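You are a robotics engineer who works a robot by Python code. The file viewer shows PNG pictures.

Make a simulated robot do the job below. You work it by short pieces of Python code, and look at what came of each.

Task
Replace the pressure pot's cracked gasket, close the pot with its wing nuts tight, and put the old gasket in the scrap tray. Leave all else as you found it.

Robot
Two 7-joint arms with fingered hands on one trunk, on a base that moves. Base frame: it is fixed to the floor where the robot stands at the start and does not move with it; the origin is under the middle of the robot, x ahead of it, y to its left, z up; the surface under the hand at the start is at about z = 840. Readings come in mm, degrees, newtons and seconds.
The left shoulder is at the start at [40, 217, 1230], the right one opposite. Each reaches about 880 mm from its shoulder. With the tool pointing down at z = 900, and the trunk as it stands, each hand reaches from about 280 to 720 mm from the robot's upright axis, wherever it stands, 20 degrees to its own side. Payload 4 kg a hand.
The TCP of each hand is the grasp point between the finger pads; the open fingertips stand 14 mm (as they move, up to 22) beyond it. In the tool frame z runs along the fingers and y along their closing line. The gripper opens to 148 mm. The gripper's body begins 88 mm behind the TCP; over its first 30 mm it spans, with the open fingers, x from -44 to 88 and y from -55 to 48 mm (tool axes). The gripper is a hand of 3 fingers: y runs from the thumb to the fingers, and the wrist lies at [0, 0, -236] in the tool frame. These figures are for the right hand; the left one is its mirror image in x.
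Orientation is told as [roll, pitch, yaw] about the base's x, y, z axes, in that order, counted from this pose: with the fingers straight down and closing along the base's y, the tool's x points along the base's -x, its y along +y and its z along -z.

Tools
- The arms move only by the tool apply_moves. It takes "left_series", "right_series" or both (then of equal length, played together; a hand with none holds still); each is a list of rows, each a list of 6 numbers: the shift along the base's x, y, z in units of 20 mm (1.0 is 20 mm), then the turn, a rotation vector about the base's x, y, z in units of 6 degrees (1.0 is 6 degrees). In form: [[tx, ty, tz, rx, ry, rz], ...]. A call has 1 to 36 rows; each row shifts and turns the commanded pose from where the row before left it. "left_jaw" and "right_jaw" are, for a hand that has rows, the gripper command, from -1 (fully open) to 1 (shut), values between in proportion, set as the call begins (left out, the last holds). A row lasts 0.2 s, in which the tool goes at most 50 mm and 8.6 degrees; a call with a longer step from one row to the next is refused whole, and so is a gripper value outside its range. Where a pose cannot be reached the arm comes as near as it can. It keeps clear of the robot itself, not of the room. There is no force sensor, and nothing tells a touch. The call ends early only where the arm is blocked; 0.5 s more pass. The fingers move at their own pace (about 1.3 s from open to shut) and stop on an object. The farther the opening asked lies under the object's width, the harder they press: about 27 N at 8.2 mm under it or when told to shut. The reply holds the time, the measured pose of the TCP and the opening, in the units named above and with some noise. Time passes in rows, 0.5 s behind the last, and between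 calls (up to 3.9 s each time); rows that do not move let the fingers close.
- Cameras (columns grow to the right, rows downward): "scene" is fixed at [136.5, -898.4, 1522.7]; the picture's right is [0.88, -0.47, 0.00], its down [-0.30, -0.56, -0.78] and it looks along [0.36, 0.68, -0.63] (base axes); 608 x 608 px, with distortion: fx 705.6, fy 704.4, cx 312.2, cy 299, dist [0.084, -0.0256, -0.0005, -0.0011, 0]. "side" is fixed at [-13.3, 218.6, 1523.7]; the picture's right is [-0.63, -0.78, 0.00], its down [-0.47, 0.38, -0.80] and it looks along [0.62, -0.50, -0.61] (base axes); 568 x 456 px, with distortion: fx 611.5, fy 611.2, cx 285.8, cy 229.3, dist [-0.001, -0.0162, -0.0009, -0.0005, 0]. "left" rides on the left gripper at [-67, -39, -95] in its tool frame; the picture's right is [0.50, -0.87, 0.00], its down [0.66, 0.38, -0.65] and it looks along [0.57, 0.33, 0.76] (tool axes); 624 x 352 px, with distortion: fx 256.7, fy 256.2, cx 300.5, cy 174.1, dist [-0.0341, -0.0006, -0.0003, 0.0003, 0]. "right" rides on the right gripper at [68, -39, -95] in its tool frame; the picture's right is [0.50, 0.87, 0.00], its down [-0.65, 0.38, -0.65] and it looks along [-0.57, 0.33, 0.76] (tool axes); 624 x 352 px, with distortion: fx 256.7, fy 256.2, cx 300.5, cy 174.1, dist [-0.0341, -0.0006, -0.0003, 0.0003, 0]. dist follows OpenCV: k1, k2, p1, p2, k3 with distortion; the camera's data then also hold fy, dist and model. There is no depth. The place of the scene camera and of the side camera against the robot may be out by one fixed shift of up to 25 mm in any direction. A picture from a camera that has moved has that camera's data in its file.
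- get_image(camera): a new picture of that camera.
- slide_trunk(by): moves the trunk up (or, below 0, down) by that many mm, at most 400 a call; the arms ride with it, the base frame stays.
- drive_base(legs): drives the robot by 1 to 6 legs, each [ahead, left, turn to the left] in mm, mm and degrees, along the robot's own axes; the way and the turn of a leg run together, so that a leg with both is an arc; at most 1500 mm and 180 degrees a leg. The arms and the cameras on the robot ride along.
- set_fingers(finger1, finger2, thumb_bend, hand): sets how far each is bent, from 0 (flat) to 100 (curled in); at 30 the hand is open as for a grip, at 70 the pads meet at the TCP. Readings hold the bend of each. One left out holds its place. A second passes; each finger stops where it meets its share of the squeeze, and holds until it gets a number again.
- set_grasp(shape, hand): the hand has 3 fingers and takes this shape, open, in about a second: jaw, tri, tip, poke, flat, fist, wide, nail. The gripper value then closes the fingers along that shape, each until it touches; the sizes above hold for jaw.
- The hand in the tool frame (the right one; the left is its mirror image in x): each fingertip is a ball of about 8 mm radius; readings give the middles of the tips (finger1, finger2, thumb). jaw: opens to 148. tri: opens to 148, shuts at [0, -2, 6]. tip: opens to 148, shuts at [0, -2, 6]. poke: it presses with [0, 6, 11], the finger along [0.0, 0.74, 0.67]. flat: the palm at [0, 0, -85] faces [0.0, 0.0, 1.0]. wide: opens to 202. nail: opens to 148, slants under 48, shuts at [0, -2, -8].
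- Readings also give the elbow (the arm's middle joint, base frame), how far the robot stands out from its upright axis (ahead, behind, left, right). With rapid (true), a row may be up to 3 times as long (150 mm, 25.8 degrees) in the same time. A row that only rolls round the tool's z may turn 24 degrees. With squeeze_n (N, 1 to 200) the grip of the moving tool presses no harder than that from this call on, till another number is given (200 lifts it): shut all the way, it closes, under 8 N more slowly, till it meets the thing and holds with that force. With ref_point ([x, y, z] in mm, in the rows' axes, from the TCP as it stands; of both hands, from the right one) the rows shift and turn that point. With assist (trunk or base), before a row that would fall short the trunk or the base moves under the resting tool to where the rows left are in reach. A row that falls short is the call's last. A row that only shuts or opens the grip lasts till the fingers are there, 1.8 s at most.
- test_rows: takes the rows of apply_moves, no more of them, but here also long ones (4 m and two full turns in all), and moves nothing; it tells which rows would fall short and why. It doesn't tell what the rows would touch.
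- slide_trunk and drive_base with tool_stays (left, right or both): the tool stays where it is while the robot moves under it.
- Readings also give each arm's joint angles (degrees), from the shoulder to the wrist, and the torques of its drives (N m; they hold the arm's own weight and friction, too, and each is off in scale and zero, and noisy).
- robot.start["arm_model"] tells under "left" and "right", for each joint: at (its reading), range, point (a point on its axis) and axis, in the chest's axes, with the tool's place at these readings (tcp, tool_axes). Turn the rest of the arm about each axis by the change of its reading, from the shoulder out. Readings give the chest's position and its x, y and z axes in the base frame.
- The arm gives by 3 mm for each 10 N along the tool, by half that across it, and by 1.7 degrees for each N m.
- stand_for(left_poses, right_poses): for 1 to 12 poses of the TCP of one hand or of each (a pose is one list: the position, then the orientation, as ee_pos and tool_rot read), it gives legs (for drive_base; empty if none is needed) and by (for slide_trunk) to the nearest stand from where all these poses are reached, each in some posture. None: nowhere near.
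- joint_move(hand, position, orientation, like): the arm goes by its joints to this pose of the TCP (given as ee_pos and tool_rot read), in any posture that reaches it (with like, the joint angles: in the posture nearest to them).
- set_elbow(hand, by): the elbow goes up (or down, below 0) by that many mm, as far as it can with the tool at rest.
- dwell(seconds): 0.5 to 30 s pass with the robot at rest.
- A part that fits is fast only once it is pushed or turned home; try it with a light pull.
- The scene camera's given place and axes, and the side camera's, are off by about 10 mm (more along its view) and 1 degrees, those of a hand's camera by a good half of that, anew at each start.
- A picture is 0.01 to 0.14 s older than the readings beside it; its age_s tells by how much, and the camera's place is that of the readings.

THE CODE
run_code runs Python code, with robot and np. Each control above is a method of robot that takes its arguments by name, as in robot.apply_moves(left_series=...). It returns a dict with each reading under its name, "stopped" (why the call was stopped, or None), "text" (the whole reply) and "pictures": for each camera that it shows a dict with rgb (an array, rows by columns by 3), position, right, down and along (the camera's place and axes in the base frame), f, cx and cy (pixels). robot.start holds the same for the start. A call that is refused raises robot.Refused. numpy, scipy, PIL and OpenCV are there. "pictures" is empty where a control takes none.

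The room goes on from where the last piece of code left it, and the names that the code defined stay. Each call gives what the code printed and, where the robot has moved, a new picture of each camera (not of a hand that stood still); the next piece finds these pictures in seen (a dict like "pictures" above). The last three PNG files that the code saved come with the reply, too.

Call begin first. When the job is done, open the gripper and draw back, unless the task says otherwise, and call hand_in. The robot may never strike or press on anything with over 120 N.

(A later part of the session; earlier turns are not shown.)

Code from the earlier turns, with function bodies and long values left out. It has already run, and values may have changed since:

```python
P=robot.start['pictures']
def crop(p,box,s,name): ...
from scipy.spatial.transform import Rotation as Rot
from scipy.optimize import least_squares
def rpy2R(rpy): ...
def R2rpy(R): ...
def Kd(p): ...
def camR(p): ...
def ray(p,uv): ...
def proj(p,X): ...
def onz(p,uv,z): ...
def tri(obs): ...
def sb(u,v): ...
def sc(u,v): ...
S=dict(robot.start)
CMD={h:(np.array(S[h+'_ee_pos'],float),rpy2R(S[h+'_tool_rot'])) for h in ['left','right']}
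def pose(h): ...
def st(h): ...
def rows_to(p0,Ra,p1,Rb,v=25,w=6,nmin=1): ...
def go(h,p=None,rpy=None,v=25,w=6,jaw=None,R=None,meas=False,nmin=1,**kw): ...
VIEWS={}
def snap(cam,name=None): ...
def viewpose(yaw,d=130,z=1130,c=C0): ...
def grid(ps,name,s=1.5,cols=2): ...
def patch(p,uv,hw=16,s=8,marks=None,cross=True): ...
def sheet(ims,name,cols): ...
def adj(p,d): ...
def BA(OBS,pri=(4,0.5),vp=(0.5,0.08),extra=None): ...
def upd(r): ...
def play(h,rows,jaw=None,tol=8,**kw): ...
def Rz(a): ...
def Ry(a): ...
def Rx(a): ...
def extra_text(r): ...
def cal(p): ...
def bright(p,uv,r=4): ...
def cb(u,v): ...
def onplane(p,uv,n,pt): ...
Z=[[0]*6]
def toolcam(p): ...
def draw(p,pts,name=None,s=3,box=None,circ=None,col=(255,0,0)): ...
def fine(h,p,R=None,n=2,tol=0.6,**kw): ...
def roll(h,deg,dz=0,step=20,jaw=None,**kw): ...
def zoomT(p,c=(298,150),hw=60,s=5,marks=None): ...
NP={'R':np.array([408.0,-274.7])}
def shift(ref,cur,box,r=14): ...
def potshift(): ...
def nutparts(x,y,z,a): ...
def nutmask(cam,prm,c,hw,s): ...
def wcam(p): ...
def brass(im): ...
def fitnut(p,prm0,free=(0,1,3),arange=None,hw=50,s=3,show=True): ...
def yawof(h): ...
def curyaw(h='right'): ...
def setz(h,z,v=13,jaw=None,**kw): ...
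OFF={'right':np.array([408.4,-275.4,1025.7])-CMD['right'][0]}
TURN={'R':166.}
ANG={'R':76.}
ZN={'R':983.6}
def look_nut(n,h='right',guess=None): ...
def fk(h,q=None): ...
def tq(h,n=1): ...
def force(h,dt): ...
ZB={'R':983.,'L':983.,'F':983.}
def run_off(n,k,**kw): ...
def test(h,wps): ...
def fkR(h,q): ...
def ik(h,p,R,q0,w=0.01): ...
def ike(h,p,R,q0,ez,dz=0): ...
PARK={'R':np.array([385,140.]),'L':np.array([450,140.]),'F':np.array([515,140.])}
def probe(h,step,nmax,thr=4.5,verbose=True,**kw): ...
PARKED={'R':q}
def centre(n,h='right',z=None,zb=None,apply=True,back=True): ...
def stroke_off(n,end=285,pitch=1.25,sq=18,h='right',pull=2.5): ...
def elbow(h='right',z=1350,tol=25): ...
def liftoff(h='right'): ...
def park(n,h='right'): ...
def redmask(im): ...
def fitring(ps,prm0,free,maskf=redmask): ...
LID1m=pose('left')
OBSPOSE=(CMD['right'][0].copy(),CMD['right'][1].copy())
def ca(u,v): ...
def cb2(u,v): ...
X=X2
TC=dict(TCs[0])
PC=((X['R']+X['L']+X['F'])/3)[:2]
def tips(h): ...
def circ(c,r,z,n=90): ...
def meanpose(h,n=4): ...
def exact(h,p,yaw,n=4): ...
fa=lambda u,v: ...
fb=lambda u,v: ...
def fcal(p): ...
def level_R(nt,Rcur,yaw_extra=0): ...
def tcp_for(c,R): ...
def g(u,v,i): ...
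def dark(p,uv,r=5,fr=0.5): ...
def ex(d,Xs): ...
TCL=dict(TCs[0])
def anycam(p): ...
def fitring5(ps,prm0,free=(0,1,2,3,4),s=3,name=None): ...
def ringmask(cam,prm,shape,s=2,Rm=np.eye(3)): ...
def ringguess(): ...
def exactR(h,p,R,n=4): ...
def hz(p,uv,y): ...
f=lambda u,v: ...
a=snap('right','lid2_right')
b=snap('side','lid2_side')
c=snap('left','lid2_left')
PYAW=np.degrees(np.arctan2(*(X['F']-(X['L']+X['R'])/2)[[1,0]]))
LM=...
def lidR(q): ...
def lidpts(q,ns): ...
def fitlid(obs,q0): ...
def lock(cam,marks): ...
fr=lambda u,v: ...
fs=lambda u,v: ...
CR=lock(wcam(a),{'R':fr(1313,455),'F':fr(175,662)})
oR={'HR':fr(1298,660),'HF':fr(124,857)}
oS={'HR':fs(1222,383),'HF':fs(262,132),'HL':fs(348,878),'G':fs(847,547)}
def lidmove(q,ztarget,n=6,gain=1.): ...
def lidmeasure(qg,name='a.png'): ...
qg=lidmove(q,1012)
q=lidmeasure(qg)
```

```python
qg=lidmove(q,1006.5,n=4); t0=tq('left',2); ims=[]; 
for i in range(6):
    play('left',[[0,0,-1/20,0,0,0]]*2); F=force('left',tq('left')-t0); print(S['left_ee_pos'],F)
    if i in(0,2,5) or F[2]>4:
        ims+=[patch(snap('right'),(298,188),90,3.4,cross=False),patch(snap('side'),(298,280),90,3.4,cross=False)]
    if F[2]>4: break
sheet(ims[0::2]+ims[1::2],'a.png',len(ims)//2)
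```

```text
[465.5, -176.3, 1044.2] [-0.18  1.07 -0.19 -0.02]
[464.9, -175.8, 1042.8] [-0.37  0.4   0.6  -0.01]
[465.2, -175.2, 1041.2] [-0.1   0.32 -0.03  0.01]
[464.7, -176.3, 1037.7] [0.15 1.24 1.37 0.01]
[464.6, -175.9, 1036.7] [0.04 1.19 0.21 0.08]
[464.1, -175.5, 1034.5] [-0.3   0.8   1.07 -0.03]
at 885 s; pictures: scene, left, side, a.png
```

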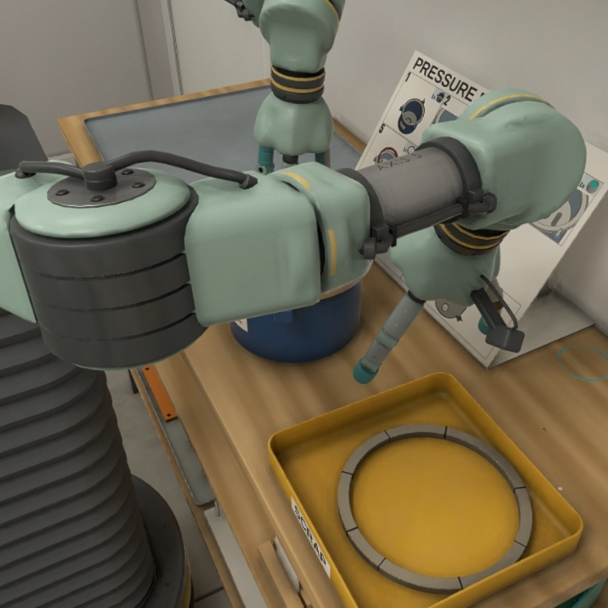

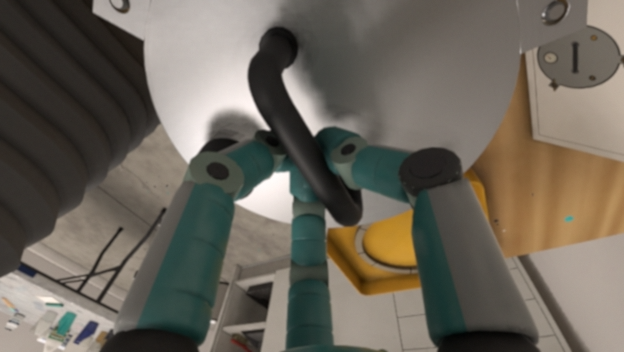

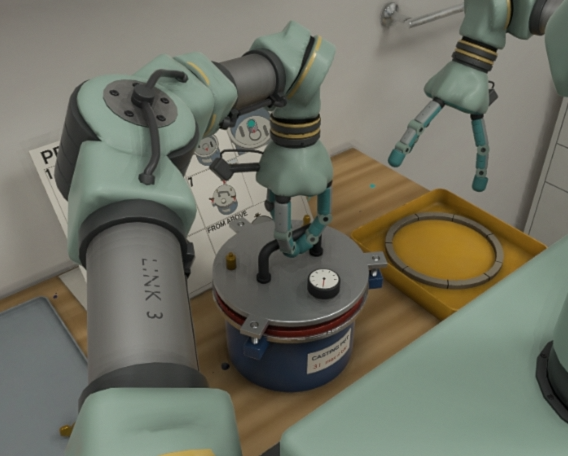

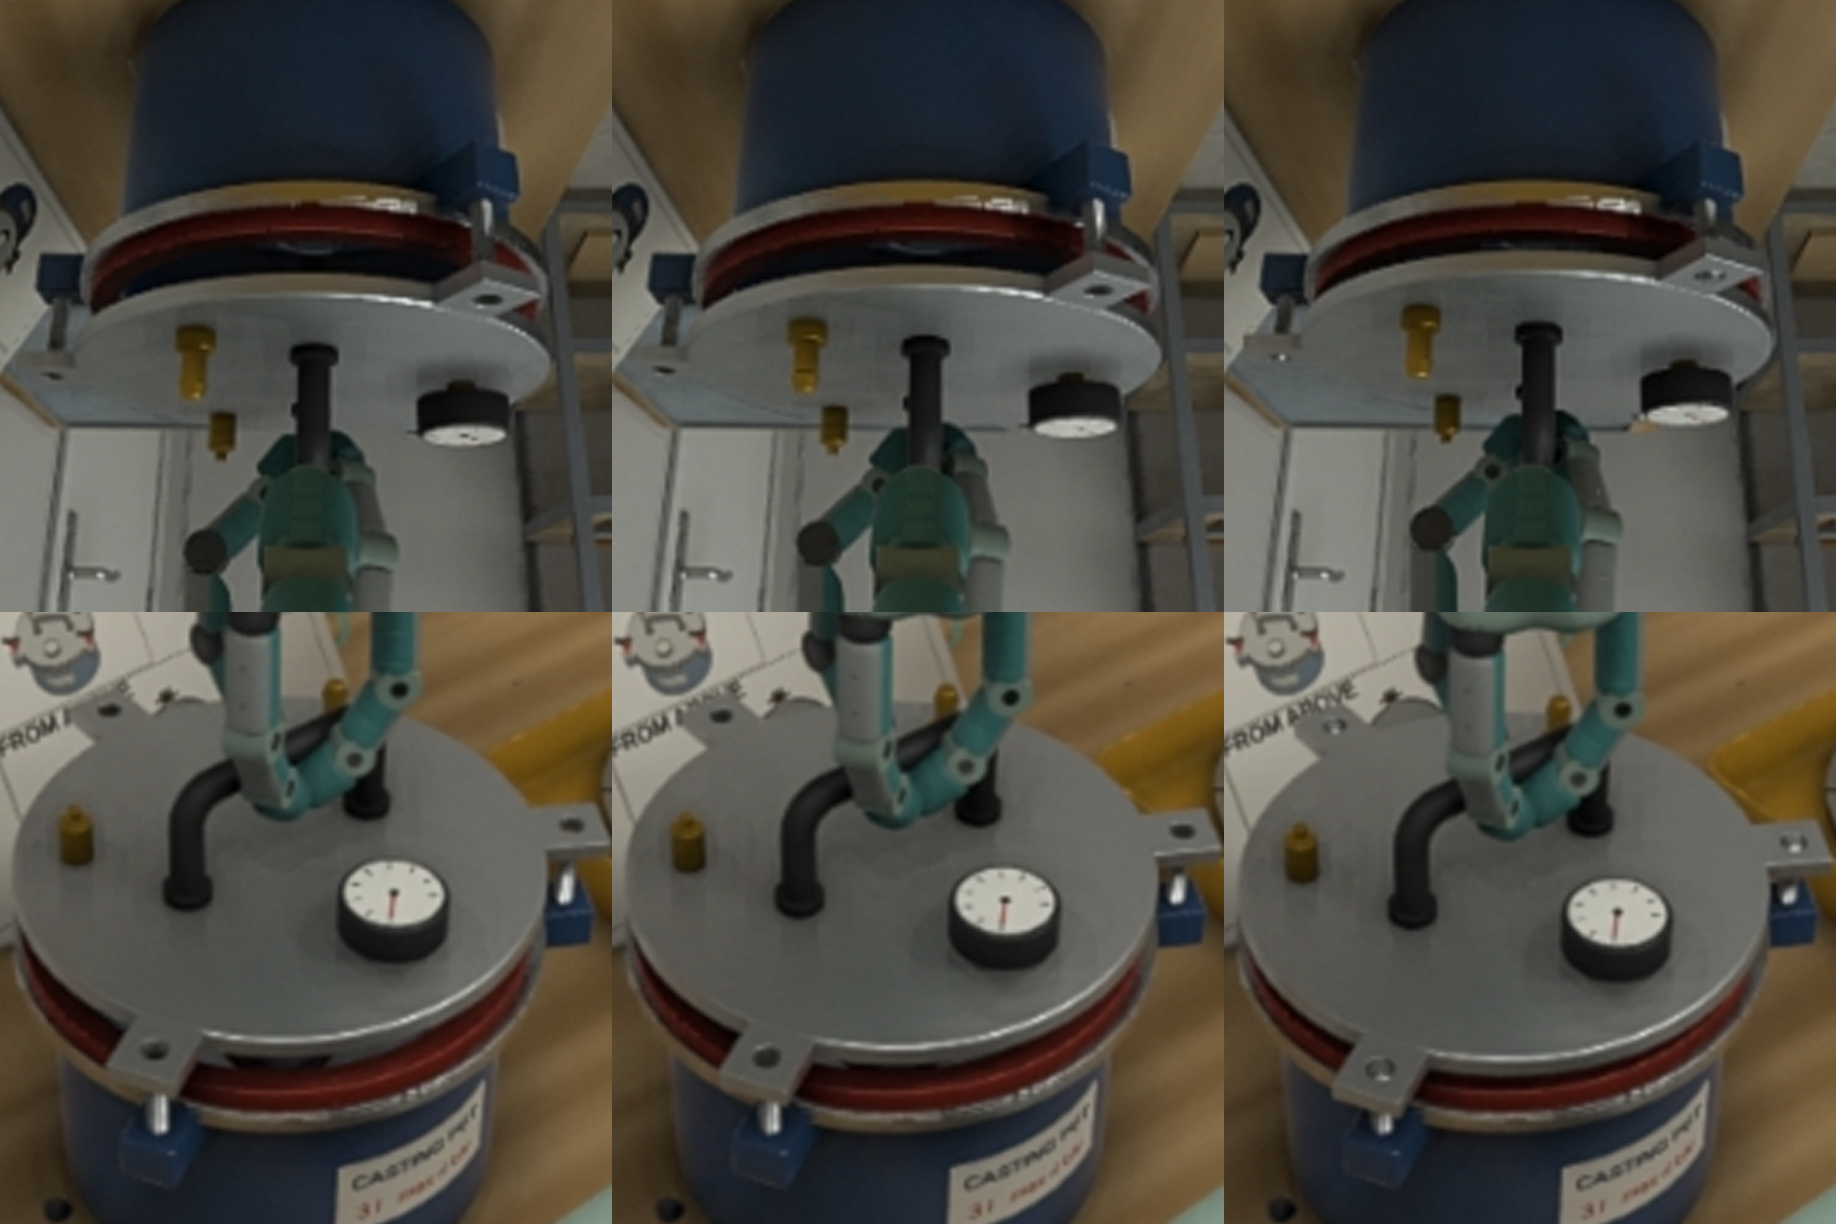

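```python
for i in range(10):
    play('left',[[0,0,-1/20,0,0,0]]*2); F=force('left',tq('left')-t0); print(S['left_ee_pos'],F)
    if F[2]>7.5: break
play('left',Z*3,jaw=1,squeeze_n=10); play('left',Z*2,jaw=0.2); st('left')
play('left',[[0,0,6/20,0,0,0]]*7); play('left',[[0,0,15/20,0,0,0]]*3)
go('left',[420,380,1130],[0,0,89]); play('left',Z,jaw=-1)
a=snap('right');b=snap('side'); crop(a,(205,130,395,245),9,'a.png'); crop(b,(190,190,410,400),4.5,'b.png')
print('gauge shift',shift(P['side'],b,(305,272,342,306)),'valve',shift(P['side'],b,(224,256,240,280))); potshift()
```

```text
[466.0, -174.5, 1033.1] [ 0.32  2.05  0.47 -0.  ]
[464.9, -175.7, 1031.6] [ 0.    1.11  0.13 -0.02]
[466.2, -175.0, 1029.3] [-0.32  0.93  0.56 -0.05]
[465.1, -175.1, 1026.6] [-0.08  1.36  0.42 -0.03]
[465.4, -176.4, 1025.3] [0.28 1.62 1.35 0.02]
[465.4, -176.4, 1023.6] [ 0.43  1.59 -0.64  0.01]
[465.2, -176.5, 1023.3] [ 0.39  0.28  2.9  -0.02]
[464.7, -176.3, 1021.4] [1.09 0.09 6.27 0.02]
[465.8, -177.5, 1020.2] [0.07 0.29 7.71 0.06]
left t 893.3 pos [464.1, -175.4, 1017.8] rot [4.0, -3.3, 89.0] w 59.1 q [102.7, -19.1, -106.0, 57.6, -97.5, 101.4, 40.4] tq [15.56, 2.43, 5.85, -2.63, -0.09, 0.04, -0.09]
gauge shift [-0.05 -0.42  0.99] valve [ 0.17 -0.57  0.96]
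pot px: side label [0.15 0.16 0.99] side lugL [ 0.36 -0.39  0.95] scene label [-0.13  0.5   0.6 ]
at 904 s; pictures: scene, left, side, a.png, b.png
```

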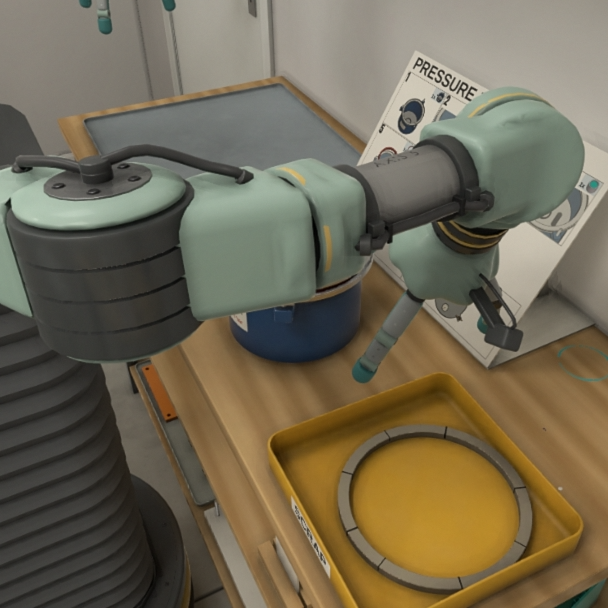

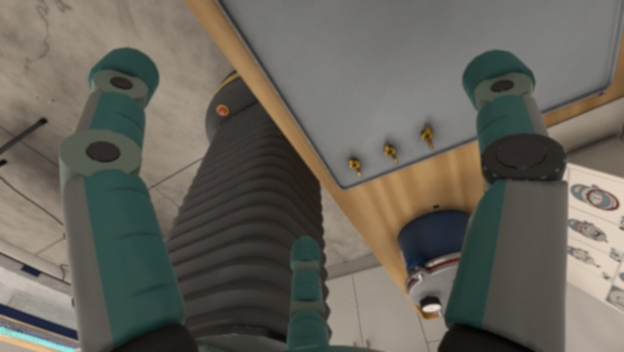

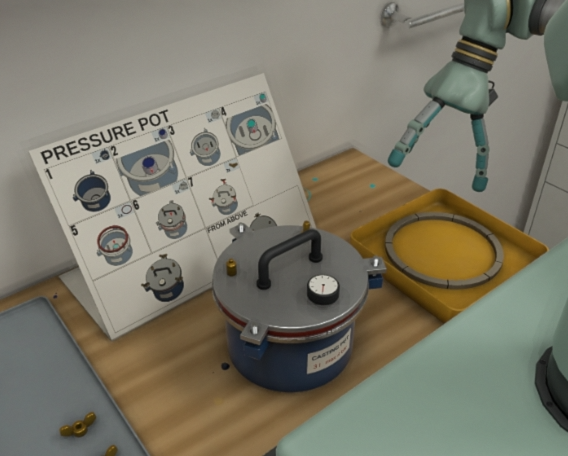

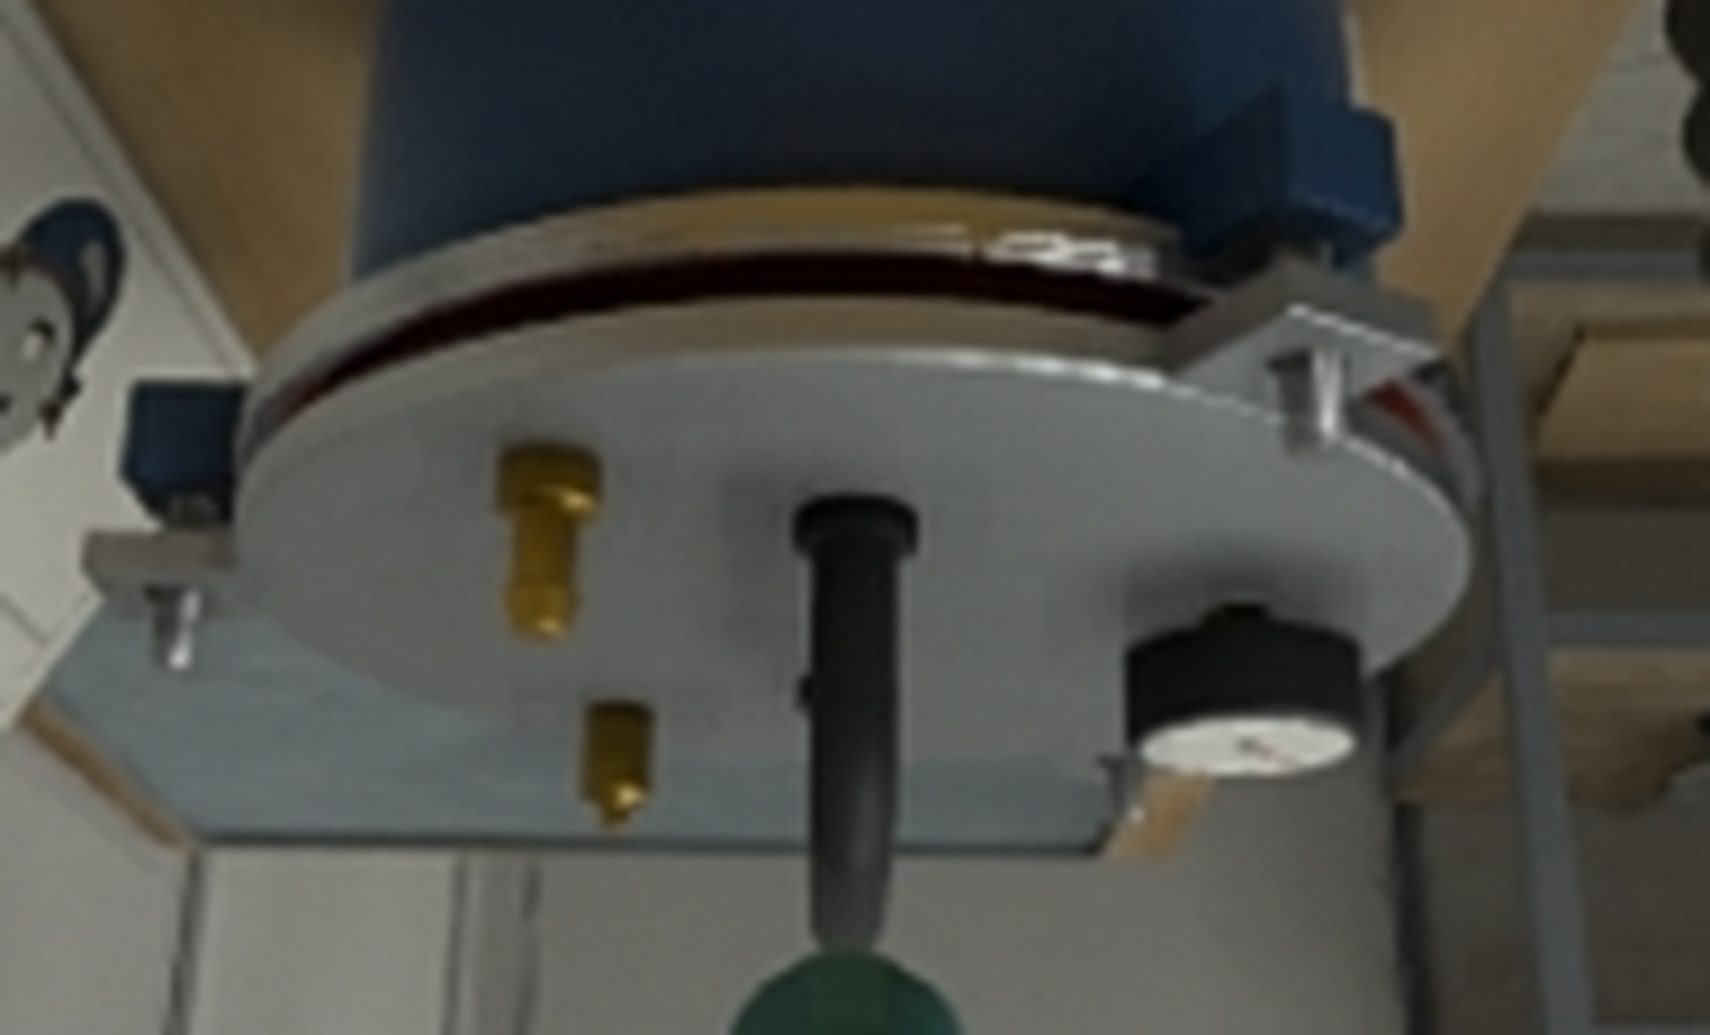

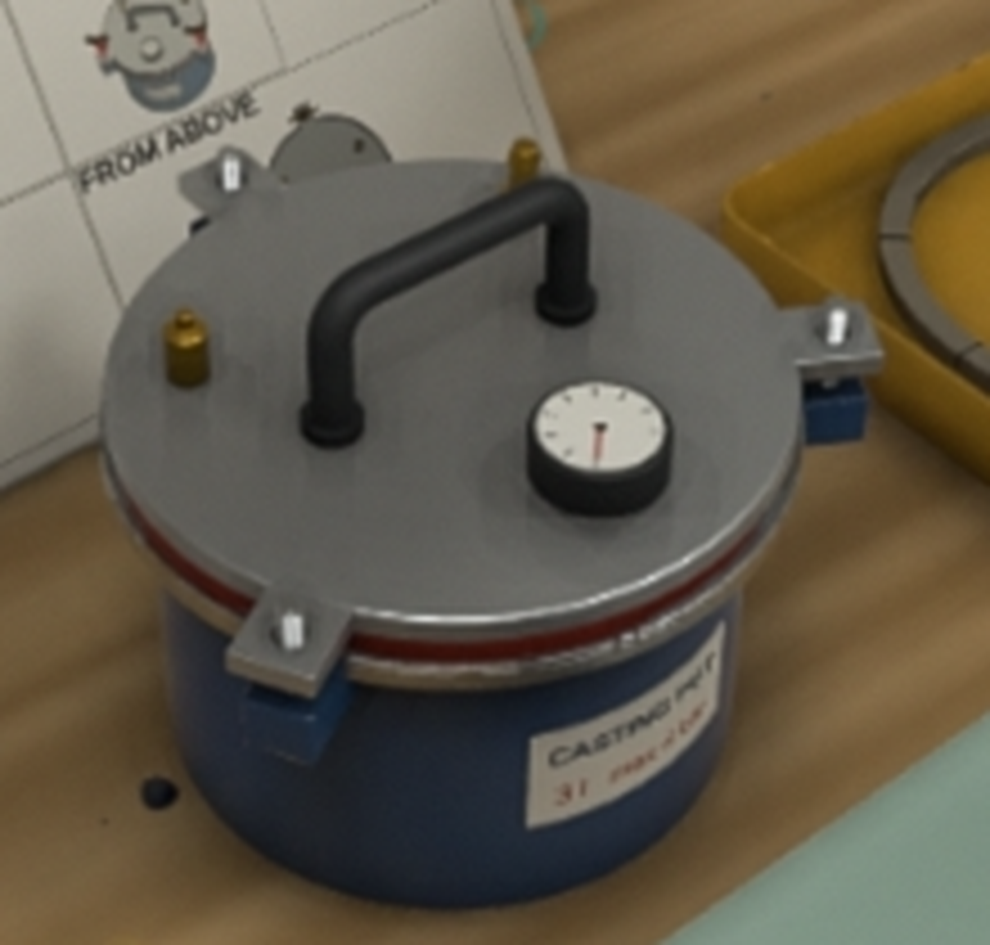

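```python
np.set_printoptions(precision=1)
go('left',[380,450,1150],[0,0,89])
go('right',[460,-380,1120],[0,0,80],w=8); play('right',Z,jaw=0.4); go('right',[440,-200,1100],[0,0,90]); elbow('right',1380)
def hover_parked(n,h='right'):
    q=PARKED[n]; yaw=q[3]
    go(h,[470,-20,1075],[0,0,90]); elbow(h,1380)
    go(h,[q[0],q[1],1075],[0,0,yaw]); go(h,[q[0],q[1],950],v=20)
    if S[h+'_elbow'][2]<1200: raise RuntimeError('elbow low')
    go(h,[q[0],q[1],888],v=12); exact(h,[q[0],q[1],888],yaw,n=2); print(S[h+'_elbow'])
    off,ang,dzz,ims=centre(n,zb=843.5)
    d=(ang-yawof(h)+90)%180-90; play(h,[[0,0,0,0,0,d/6/2]]*2); upd(robot.dwell(seconds=.5))
    p=snap(h); t=p['tool'][0]; q2,sc_,im=fitnut(p,[t[0],t[1],843.5+dzz,ang],hw=45,s=4); print('left over',q2[:2]-t[:2],q2[3]-yawof(h))
    return ims+[im]
ims=hover_parked('R'); sheet(ims,'a.png',3); st('right')
```

```text
[391.1, -106.4, 1255.7]
  view [385.3 142.9 843.5  95.5] 0.4748973065758624 [385.3 142.9 889.1]
  view [388.2 141.4 843.5  96.6] 0.4081262220101269 [386.8 143.4 888.6]
offset [ 0.7 -1. ] height error 2.1 ang 95.52202318504456
left over [0.2 0.6] 0.36644661671113
right t 930.2 pos [386.3, 142.8, 889.2] rot [0.3, -0.4, 95.9] w 45.1 q [93.5, -11.2, -113.4, 89.2, -107.7, 77.4, 71.0] tq [20.99, 0.07, 4.92, -1.2, 0.02, -0.03, 0.02]
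at 930 s; pictures: scene, right, left, side, a.png
```

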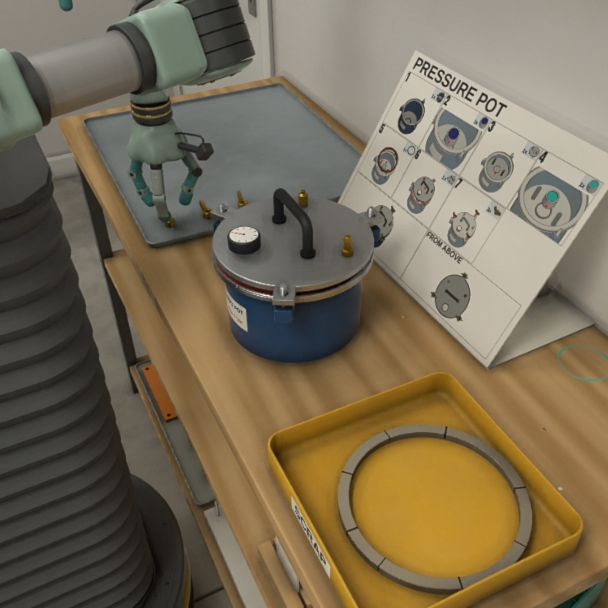

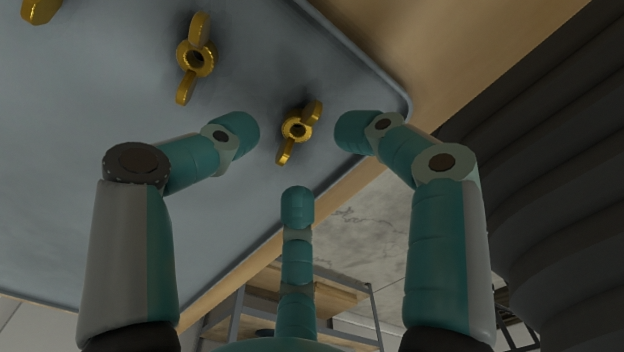

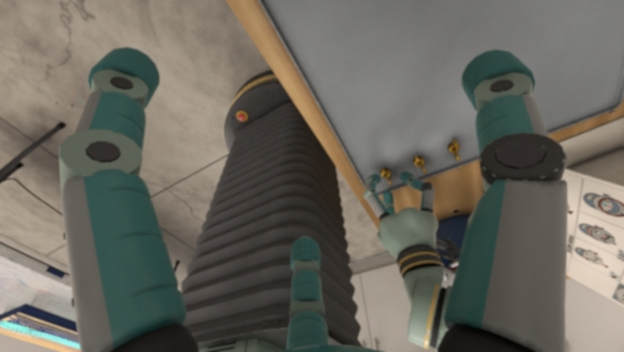

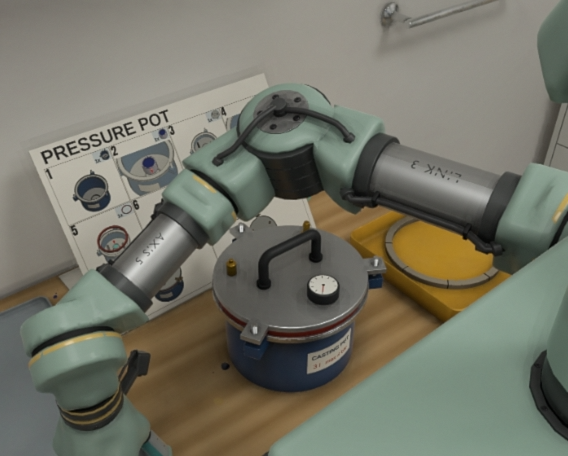

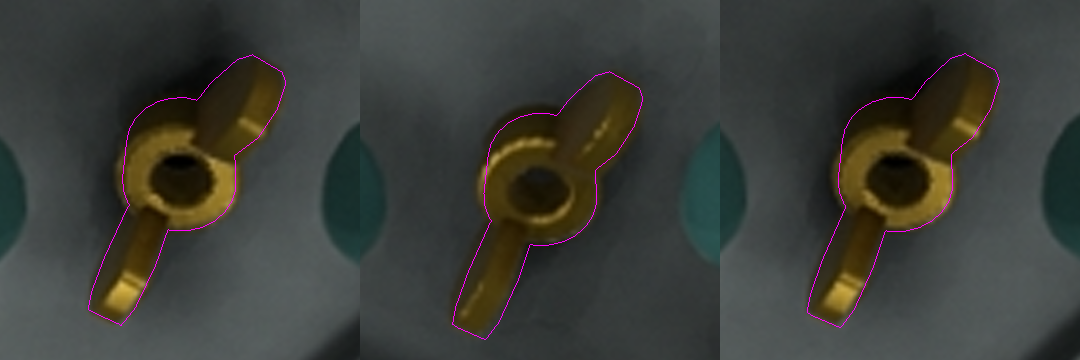

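```python
st('right')
print(OFF, PARKED, PARK, NP, ZN, ZB, ANG, TURN)
p=snap('right','r.png')
```

```text
right t 930.2 pos [386.3, 142.8, 889.2] rot [0.3, -0.4, 95.9] w 45.1 q [93.5, -11.2, -113.4, 89.2, -107.7, 77.4, 71.0] tq [20.99, 0.07, 4.92, -1.2, 0.02, -0.03, 0.02]
{'right': array([-1.3,  0.3, -3.5])} {'R': array([385.6, 142.7, 845. ,  96.7]), 'L': array([453. , 136.5, 848. , 101.4]), 'F': array([518.8, 137.9, 848. ,  90.3])} {'R': array([385., 140.]), 'L': array([450., 140.]), 'F': array([515., 140.])} {'R': array([ 408. , -274.7]), 'L': array([412.6, -69.8]), 'F': array([ 590.1, -174.7])} {'R': np.float64(986.7673611111111), 'L': np.float64(986.7688234904717), 'F': np.float64(987.3190687816953)} {'R': 983.0, 'L': 983.0, 'F': 983.0} {'R': np.float64(88.164250535219), 'L': np.float64(102.74251787981335), 'F': np.float64(72.90351509393581)} {'R': np.float64(898.164250535219), 'L': np.float64(913.163683135668), 'F': np.float64(1062.7953242221565)}
at 930 s; pictures: none, as the robot has not moved
```

```python
h='right'
p0=snap(h)
setz(h,863,v=8)
o=probe(h,-1.0,9,thr=3.5)
st(h)
p1=snap(h)
sheet([patch(p0,(298,160),80,3,cross=False),patch(p1,(298,160),80,3,cross=False)],'a.png',2)
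```

```text
[[864.6 860.4  -0.3  -0.7   1. ]
 [863.6 859.9  -0.3  -0.    1.5]
 [862.6 860.4  -0.4  -0.2   0.8]
 [861.6 860.3   0.2  -0.8   3.3]
 [860.6 860.2   0.3  -0.6   3.9]]
right t 934.2 pos [387.0, 141.9, 860.2] rot [0.3, -0.4, 95.9] w 45.3 q [90.1, -12.0, -115.6, 86.9, -109.5, 75.6, 71.3] tq [19.4, -0.22, 4.14, -0.22, -0.01, -0.16, 0.06]
at 934 s; pictures: scene, right, side, a.png
```

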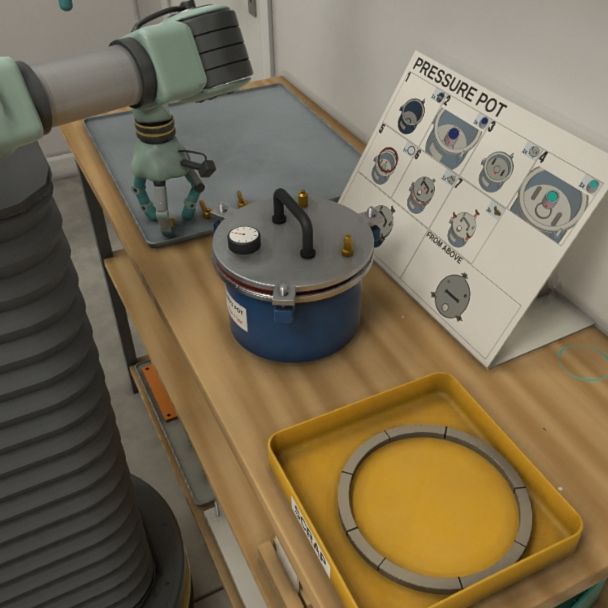

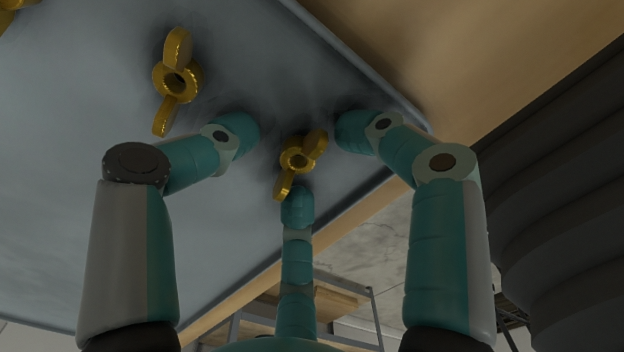

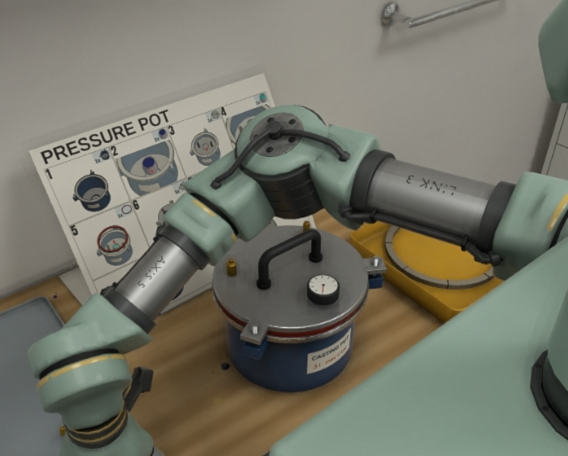

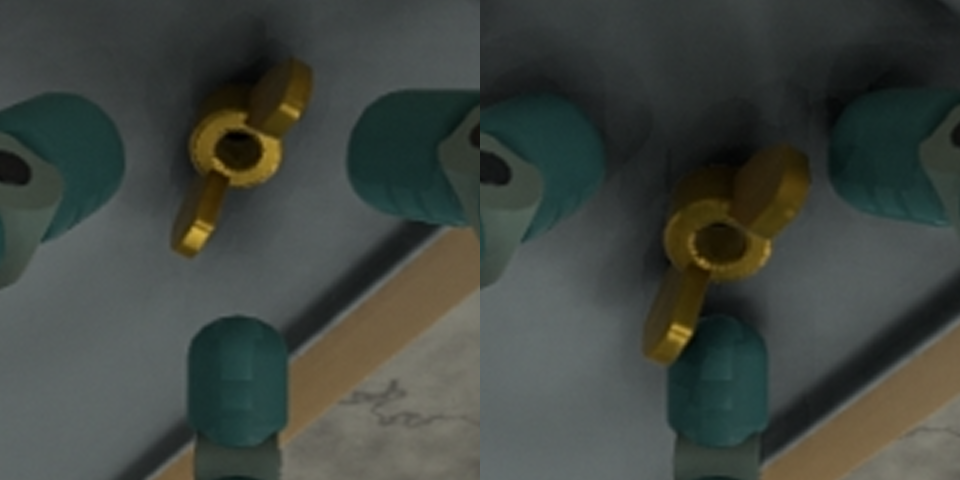

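```python
print(S['right_fingertips'])
play(h,[[0,0,3.5/20,0,0,0],[0]*6]); st(h)
play(h,Z,jaw=0.6,squeeze_n=6); st(h); print(S['right_fingertips'])
play(h,Z,jaw=1,squeeze_n=6); st(h); print(S['right_fingertips'])
p1=snap(h)
sheet([patch(p1,(298,160),60,4,cross=False)],'a.png',1)
```

```text
[[26.3, 14.9, 5.3], [-25.7, 14.7, 5.9], [-0.8, -30.5, 6.2]]
right t 934.8 pos [386.8, 142.5, 859.7] rot [0.3, -0.4, 96.0] w 44.5 q [90.3, -11.9, -115.5, 87.3, -109.5, 75.6, 71.5] tq [21.34, 0.11, 5.13, -0.35, 0.14, 0.07, 0.06]
right t 936.0 pos [386.9, 142.4, 860.0] rot [0.3, -0.4, 96.0] w 28.9 q [90.3, -11.8, -115.4, 87.3, -109.5, 75.6, 71.5] tq [20.93, -0.15, 4.8, -0.89, -0.02, -0.01, 0.03]
[[16.8, 9.5, 4.2], [-17.0, 10.1, 5.0], [0.0, -22.5, 4.8]]
right t 937.2 pos [386.9, 142.4, 859.8] rot [0.3, -0.4, 96.0] w 15.5 q [90.3, -11.8, -115.4, 87.3, -109.5, 75.6, 71.5] tq [20.67, -0.23, 4.84, -1.01, 0.0, -0.04, 0.02]
[[13.5, 10.1, 5.8], [-10.7, 7.5, 6.3], [0.0, -16.3, 6.0]]
at 937 s; pictures: scene, right, side, a.png
```

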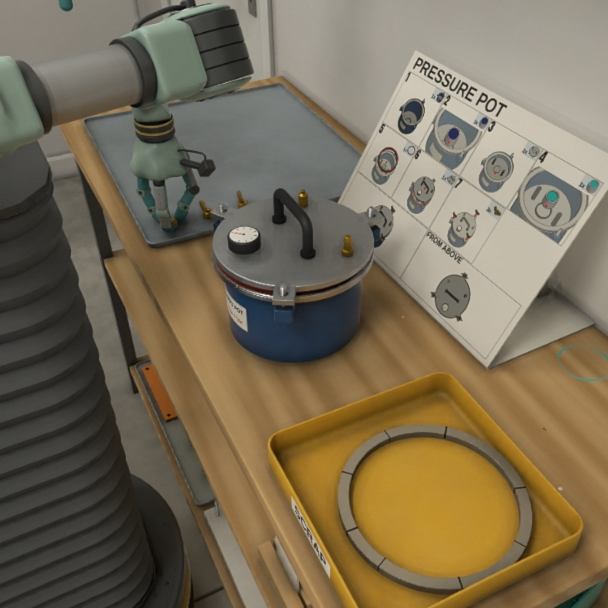

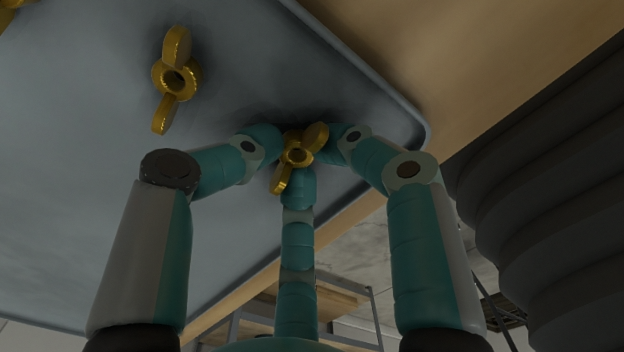

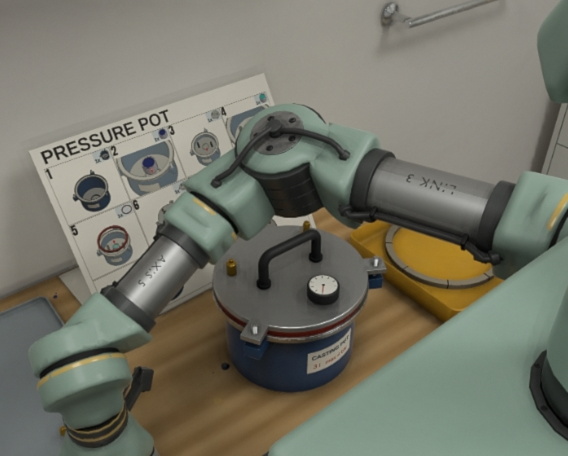

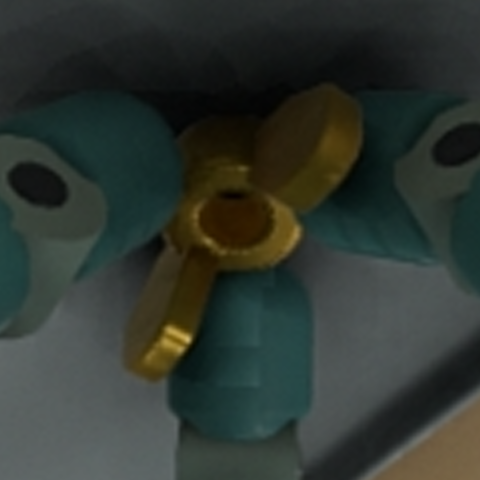

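```python
play(h,Z,jaw=1,squeeze_n=14); st(h); print(S['right_fingertips'])
p2=snap(h)
play(h,[[0,0,0.2,0,0,0]]*3+[[0,0,0.5,0,0,0]]*4+[[0]*6]); st(h); print(S['right_fingertips'])
p3=snap(h)
t=p3['tool'][0]
q,sc_,im=fitnut(p3,[t[0],t[1],t[2]-15,96],hw=45,s=4); print(q,q[:3]-t,sc_)
sheet([patch(p2,(298,160),45,4,cross=False),patch(p3,(298,160),45,4,cross=False),im],'a.png',3)
```

```text
right t 937.9 pos [386.9, 142.4, 859.9] rot [0.3, -0.4, 96.0] w 14.3 q [90.3, -11.8, -115.4, 87.3, -109.5, 75.6, 71.5] tq [21.47, -0.22, 4.79, -0.65, 0.06, 0.03, 0.05]
[[12.4, 7.9, 6.6], [-10.6, 5.1, 4.8], [0.0, -16.3, 6.0]]
right t 939.9 pos [386.6, 141.4, 911.3] rot [0.3, -0.4, 96.0] w 14.4 q [96.1, -10.8, -111.5, 90.2, -106.1, 79.2, 70.2] tq [21.1, 0.2, 5.04, -1.48, 0.07, 0.01, 0.02]
[[13.3, 6.8, 6.2], [-9.8, 5.6, 4.4], [0.0, -16.3, 6.0]]
[387.9 139.1 896.3  97.3] [  1.3  -2.3 -15. ] 0.23096307143201017
at 940 s; pictures: scene, right, side, a.png
```

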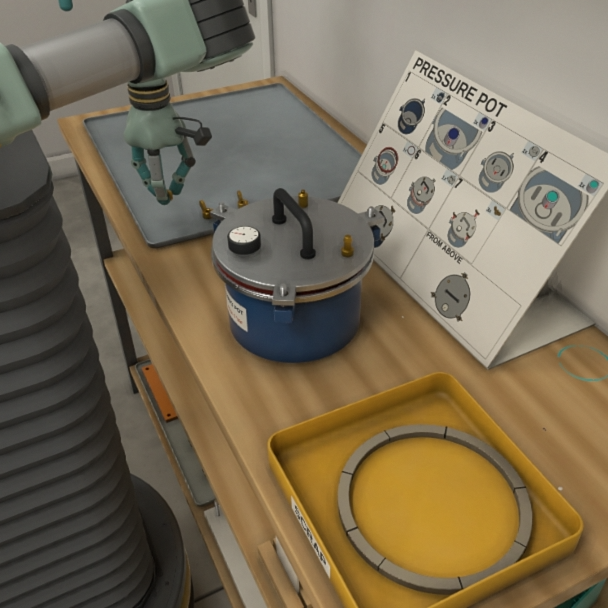

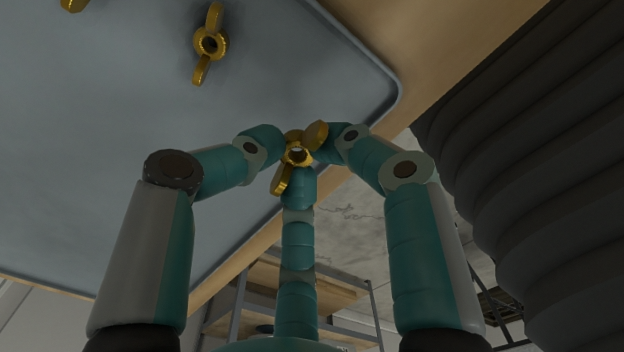

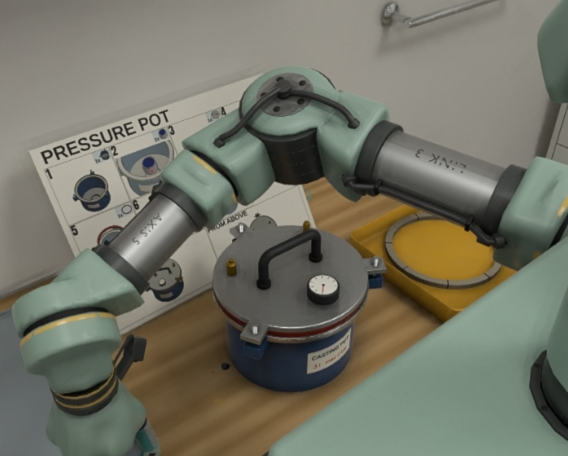

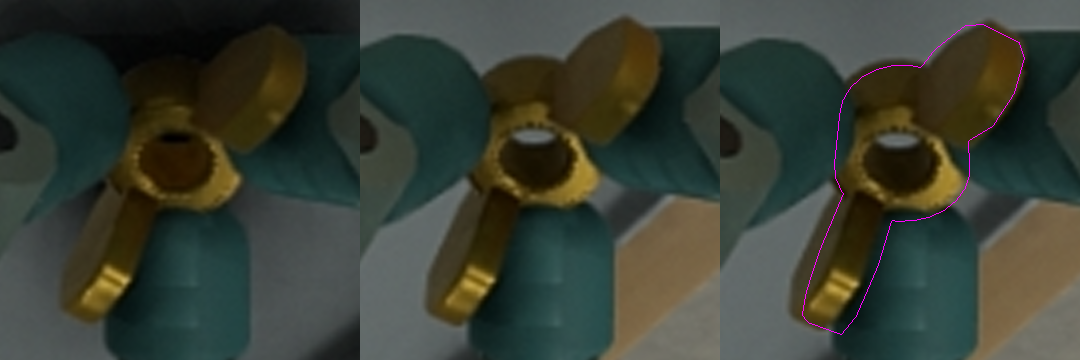

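```python
print(OBSPOSE); st('left'); print(TCL); print(TC)
```

```text
(array([ 470., -440., 1060.]), array([[-0.5, -0.9, -0. ],
       [-0.8,  0.5,  0.4],
       [-0.4,  0.2, -0.9]]))
left t 939.9 pos [378.7, 451.3, 1147.6] rot [0.2, 0.1, 88.6] w 147.5 q [144.1, 73.8, -126.0, 107.1, -117.6, 127.5, -16.2] tq [7.1, -10.39, 7.02, -2.22, -0.1, -0.09, -0.04]
{'position': array([-67.7, -35.5, -96.9]), 'right': array([ 0.5, -0.9,  0. ]), 'down': array([ 0.7,  0.4, -0.7]), 'along': array([0.6, 0.3, 0.8]), 'f': 256.7, 'cx': 300.5, 'cy': 174.1, 'fy': 256.2, 'dist': array([-0., -0., -0.,  0.,  0.]), 'model': 'radial', 'age_s': 0.047, 'rgb': array([[[ 30,  28,  25],
        [ 31,  28,  26],
        [ 33,  30,  28],
        ...,
        [ 84,  85,  83],
        [ 82,  80,  78],
        [ 84,  80,  77]],

       [[ 29,  27,  24],
        [ 30,  28,  25],
        [ 32,  30,  27],
        ...,
        [ 84,  85,  85],
        [ 85,  84,  83],
        [ 88,  85,  83]],

       [[ 29,  26,  23],
        [ 31,  28,  25],
        [ 31,  28,  25],
        ...,
        [ 86,  89,  89],
        [ 88,  89,  88],
        [ 92,  91,  89]],

       ...,

       [[162, 150, 142],
        [163, 151, 142],
        [161, 150, 140],
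        ...,
        [167, 156, 146],
        [168, 157, 147],
        [167, 157, 146]],

       [[161, 149, 140],
        [161, 150, 141],
        [162, 151, 141],
        ...,
        [168, 156, 146],
        [169, 158, 148],
        [167, 157, 146]],

       [[161, 149, 140],
        [161, 150, 141],
        [162, 150, 141],
        ...,
        [168, 156, 146],
        [169, 157, 147],
        [169, 158, 148]]], shape=(352, 624, 3), dtype=uint8), 'cam': 'left', 'tool': (array([ 468.7, -174.4, 1062.6]), array([[-0., -1., -0.],
       [-1.,  0., -0.],
       [ 0.,  0., -1.]])), 'tips': array([[-32.6,  19.1,   6.4],
       [ 33.2,  19.8,   5.1],
       [  0. , -38. ,   6.1]])}
{'position': array([ 71.5, -37.8, -99.1]), 'right': array([0.5, 0.9, 0. ]), 'down': array([-0.7,  0.4, -0.7]), 'along': array([-0.6,  0.3,  0.8]), 'f': 256.7, 'cx': 300.5, 'cy': 174.1, 'fy': 256.2, 'dist': array([-0., -0., -0.,  0.,  0.]), 'model': 'radial', 'age_s': 0.036, 'rgb': array([[[122,  89,  20],
        [121,  88,  19],
        [118,  86,  17],
        ...,
        [ 30,  30,  28],
        [ 31,  32,  28],
        [ 31,  33,  30]],

       [[124,  90,  21],
        [121,  88,  19],
        [122,  89,  20],
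        ...,
        [ 30,  30,  28],
        [ 31,  31,  28],
        [ 29,  30,  28]],

       [[124,  89,  20],
        [123,  90,  21],
        [122,  89,  20],
        ...,
        [ 30,  29,  27],
        [ 30,  30,  28],
        [ 29,  30,  28]],

       ...,

       [[134, 134, 125],
        [135, 134, 126],
        [134, 134, 125],
        ...,
        [ 86,  85,  80],
        [ 88,  88,  82],
        [ 87,  87,  81]],

       [[133, 133, 124],
        [134, 134, 125],
        [134, 134, 125],
        ...,
        [ 86,  86,  82],
        [ 87,  87,  81],
        [ 87,  87,  80]],

       [[134, 134, 124],
        [133, 133, 124],
        [134, 134, 125],
        ...,
        [ 87,  87,  82],
        [ 87,  87,  81],
        [ 87,  86,  79]]], shape=(352, 624, 3), dtype=uint8), 'cam': 'right', 'tool': (array([ 437.3, -231.1, 1121.5]), array([[-1.,  0.,  0.],
       [ 0.,  1.,  0.],
       [-0.,  0., -1.]])), 'tips': array([[ 71.9,  41. ,   5.3],
       [-71.4,  41.2,   6.8],
       [ -0.2, -81. ,   6.2]])}
at 940 s; pictures: none, as the robot has not moved
```

```python
def tipsmean(n=6):
    T=[]
    for i in range(n): upd(robot.dwell(seconds=.5)); T.append(S['right_fingertips'])
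    T=np.mean(T,0); A=2*(T[1:,:2]-T[0,:2]); b=(T[1:,:2]**2).sum(1)-(T[0,:2]**2).sum(); c=np.linalg.solve(A,b)
    return T,c,np.linalg.norm(T[0,:2]-c)
print(tipsmean())
def avgsnap(h,n=4):
    ps=[snap(h) for i in range(n)]; p=dict(ps[-1]); p['rgb']=np.mean([q['rgb'] for q in ps],0).round().astype(np.uint8); return p
p3=avgsnap('right')
sheet([patch(p0,(298,130),45,6,cross=False),patch(p3,(298,158),45,6,cross=False)],'a.png',2)
```

```text
(array([[ 13.3,   6.8,   6.2],
       [ -9.8,   5.6,   4.4],
       [  0. , -16.3,   6. ]]), array([ 2.2, -2.2]), np.float64(14.288685121149163))
at 943 s; pictures: scene, side, a.png
```

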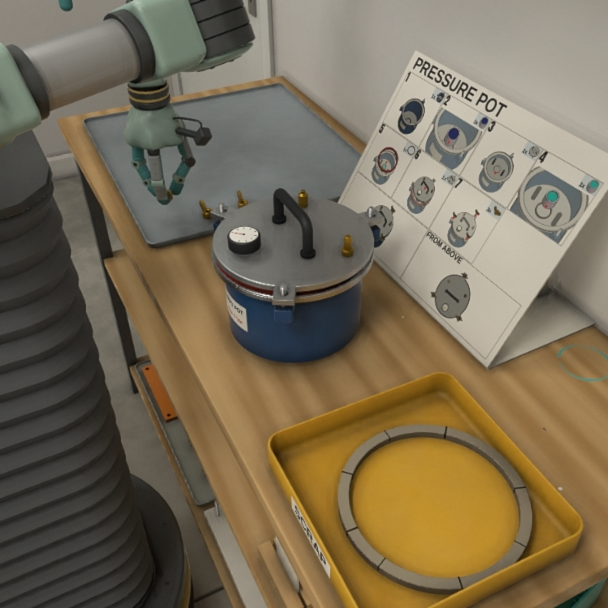

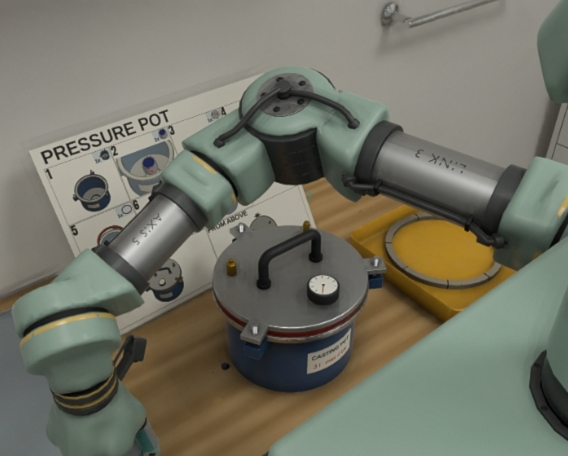

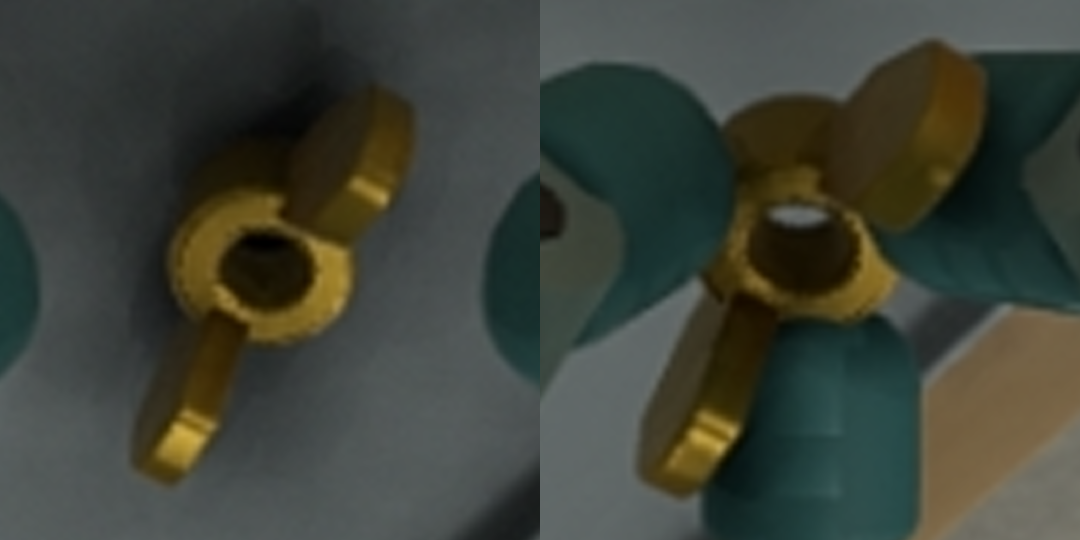

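```python
def intool(p,uv,zt):
    c=wcam(p); o,v=ray(c,uv); t,R=p['tool']; o=R.T@(o-t); v=R.T@v; return o+v*(zt-o[2])/v[2]
print('bore top',intool(p3,(297.2,154.8),3), 'ref p0', intool(p0,(253+266/6,85+270/6),889.2-857))
def nutpose(h,b,a,base,yaw):
    # tool pose that puts the held nut upright with its bore bottom at base
    R0=rpy2R([0,0,yaw]); av=R0@(np.array(a)/np.linalg.norm(a)); ax=np.cross(av,[0,0,1.]); ang=np.arcsin(np.linalg.norm(ax))
    R=Rot.from_rotvec(ax/max(1e-9,np.linalg.norm(ax))*ang).as_matrix()@R0
    return np.array(base,float)-R@np.array(b,float),R
bR=np.array([1.4,-1.9,14]); aR=np.array([np.sin(np.radians(5.5)),0,-1])
go(h,[386,141,1080],[0,0,90],v=20)
go(h,[470,-20,1085],[0,0,90],v=20); elbow(h,1370)
go(h,[408,-274.7,1085],[0,0,90],v=20); elbow(h,1360)
t,R=nutpose(h,bR,aR,[408,-274.7,1020],90)
go(h,t,R=R,v=12); print(exactR(h,t,R,n=3)); st(h); print(S['right_elbow'],S['right_fingertips'])
p4=avgsnap(h,3)
sheet([patch(p4,(298,145),50,8,marks=proj(wcam(p4),[[408,-274.7,995.1],[408,-274.7,1031]]),cross=False)],'a.png',1)
```

```text
bore top [ 3.9 -2.   3. ] ref p0 [ 0.6 -0.6 32.2]
(array([0.4, 0.5, 5.2]), array([-0.4,  0.1, -0.3]))
right t 956.4 pos [406.3, -272.6, 1033.2] rot [0.1, 5.7, 90.4] w 14.2 q [119.9, 50.8, -121.0, 123.4, -109.1, 95.3, 37.3] tq [17.53, -3.42, 4.76, -1.55, -0.03, 0.05, 0.06]
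[263.3, -485.3, 1340.6] [[13.4, 6.9, 4.8], [-10.7, 5.8, 5.2], [0.0, -16.3, 6.0]]
at 956 s; pictures: scene, right, side, a.png
```

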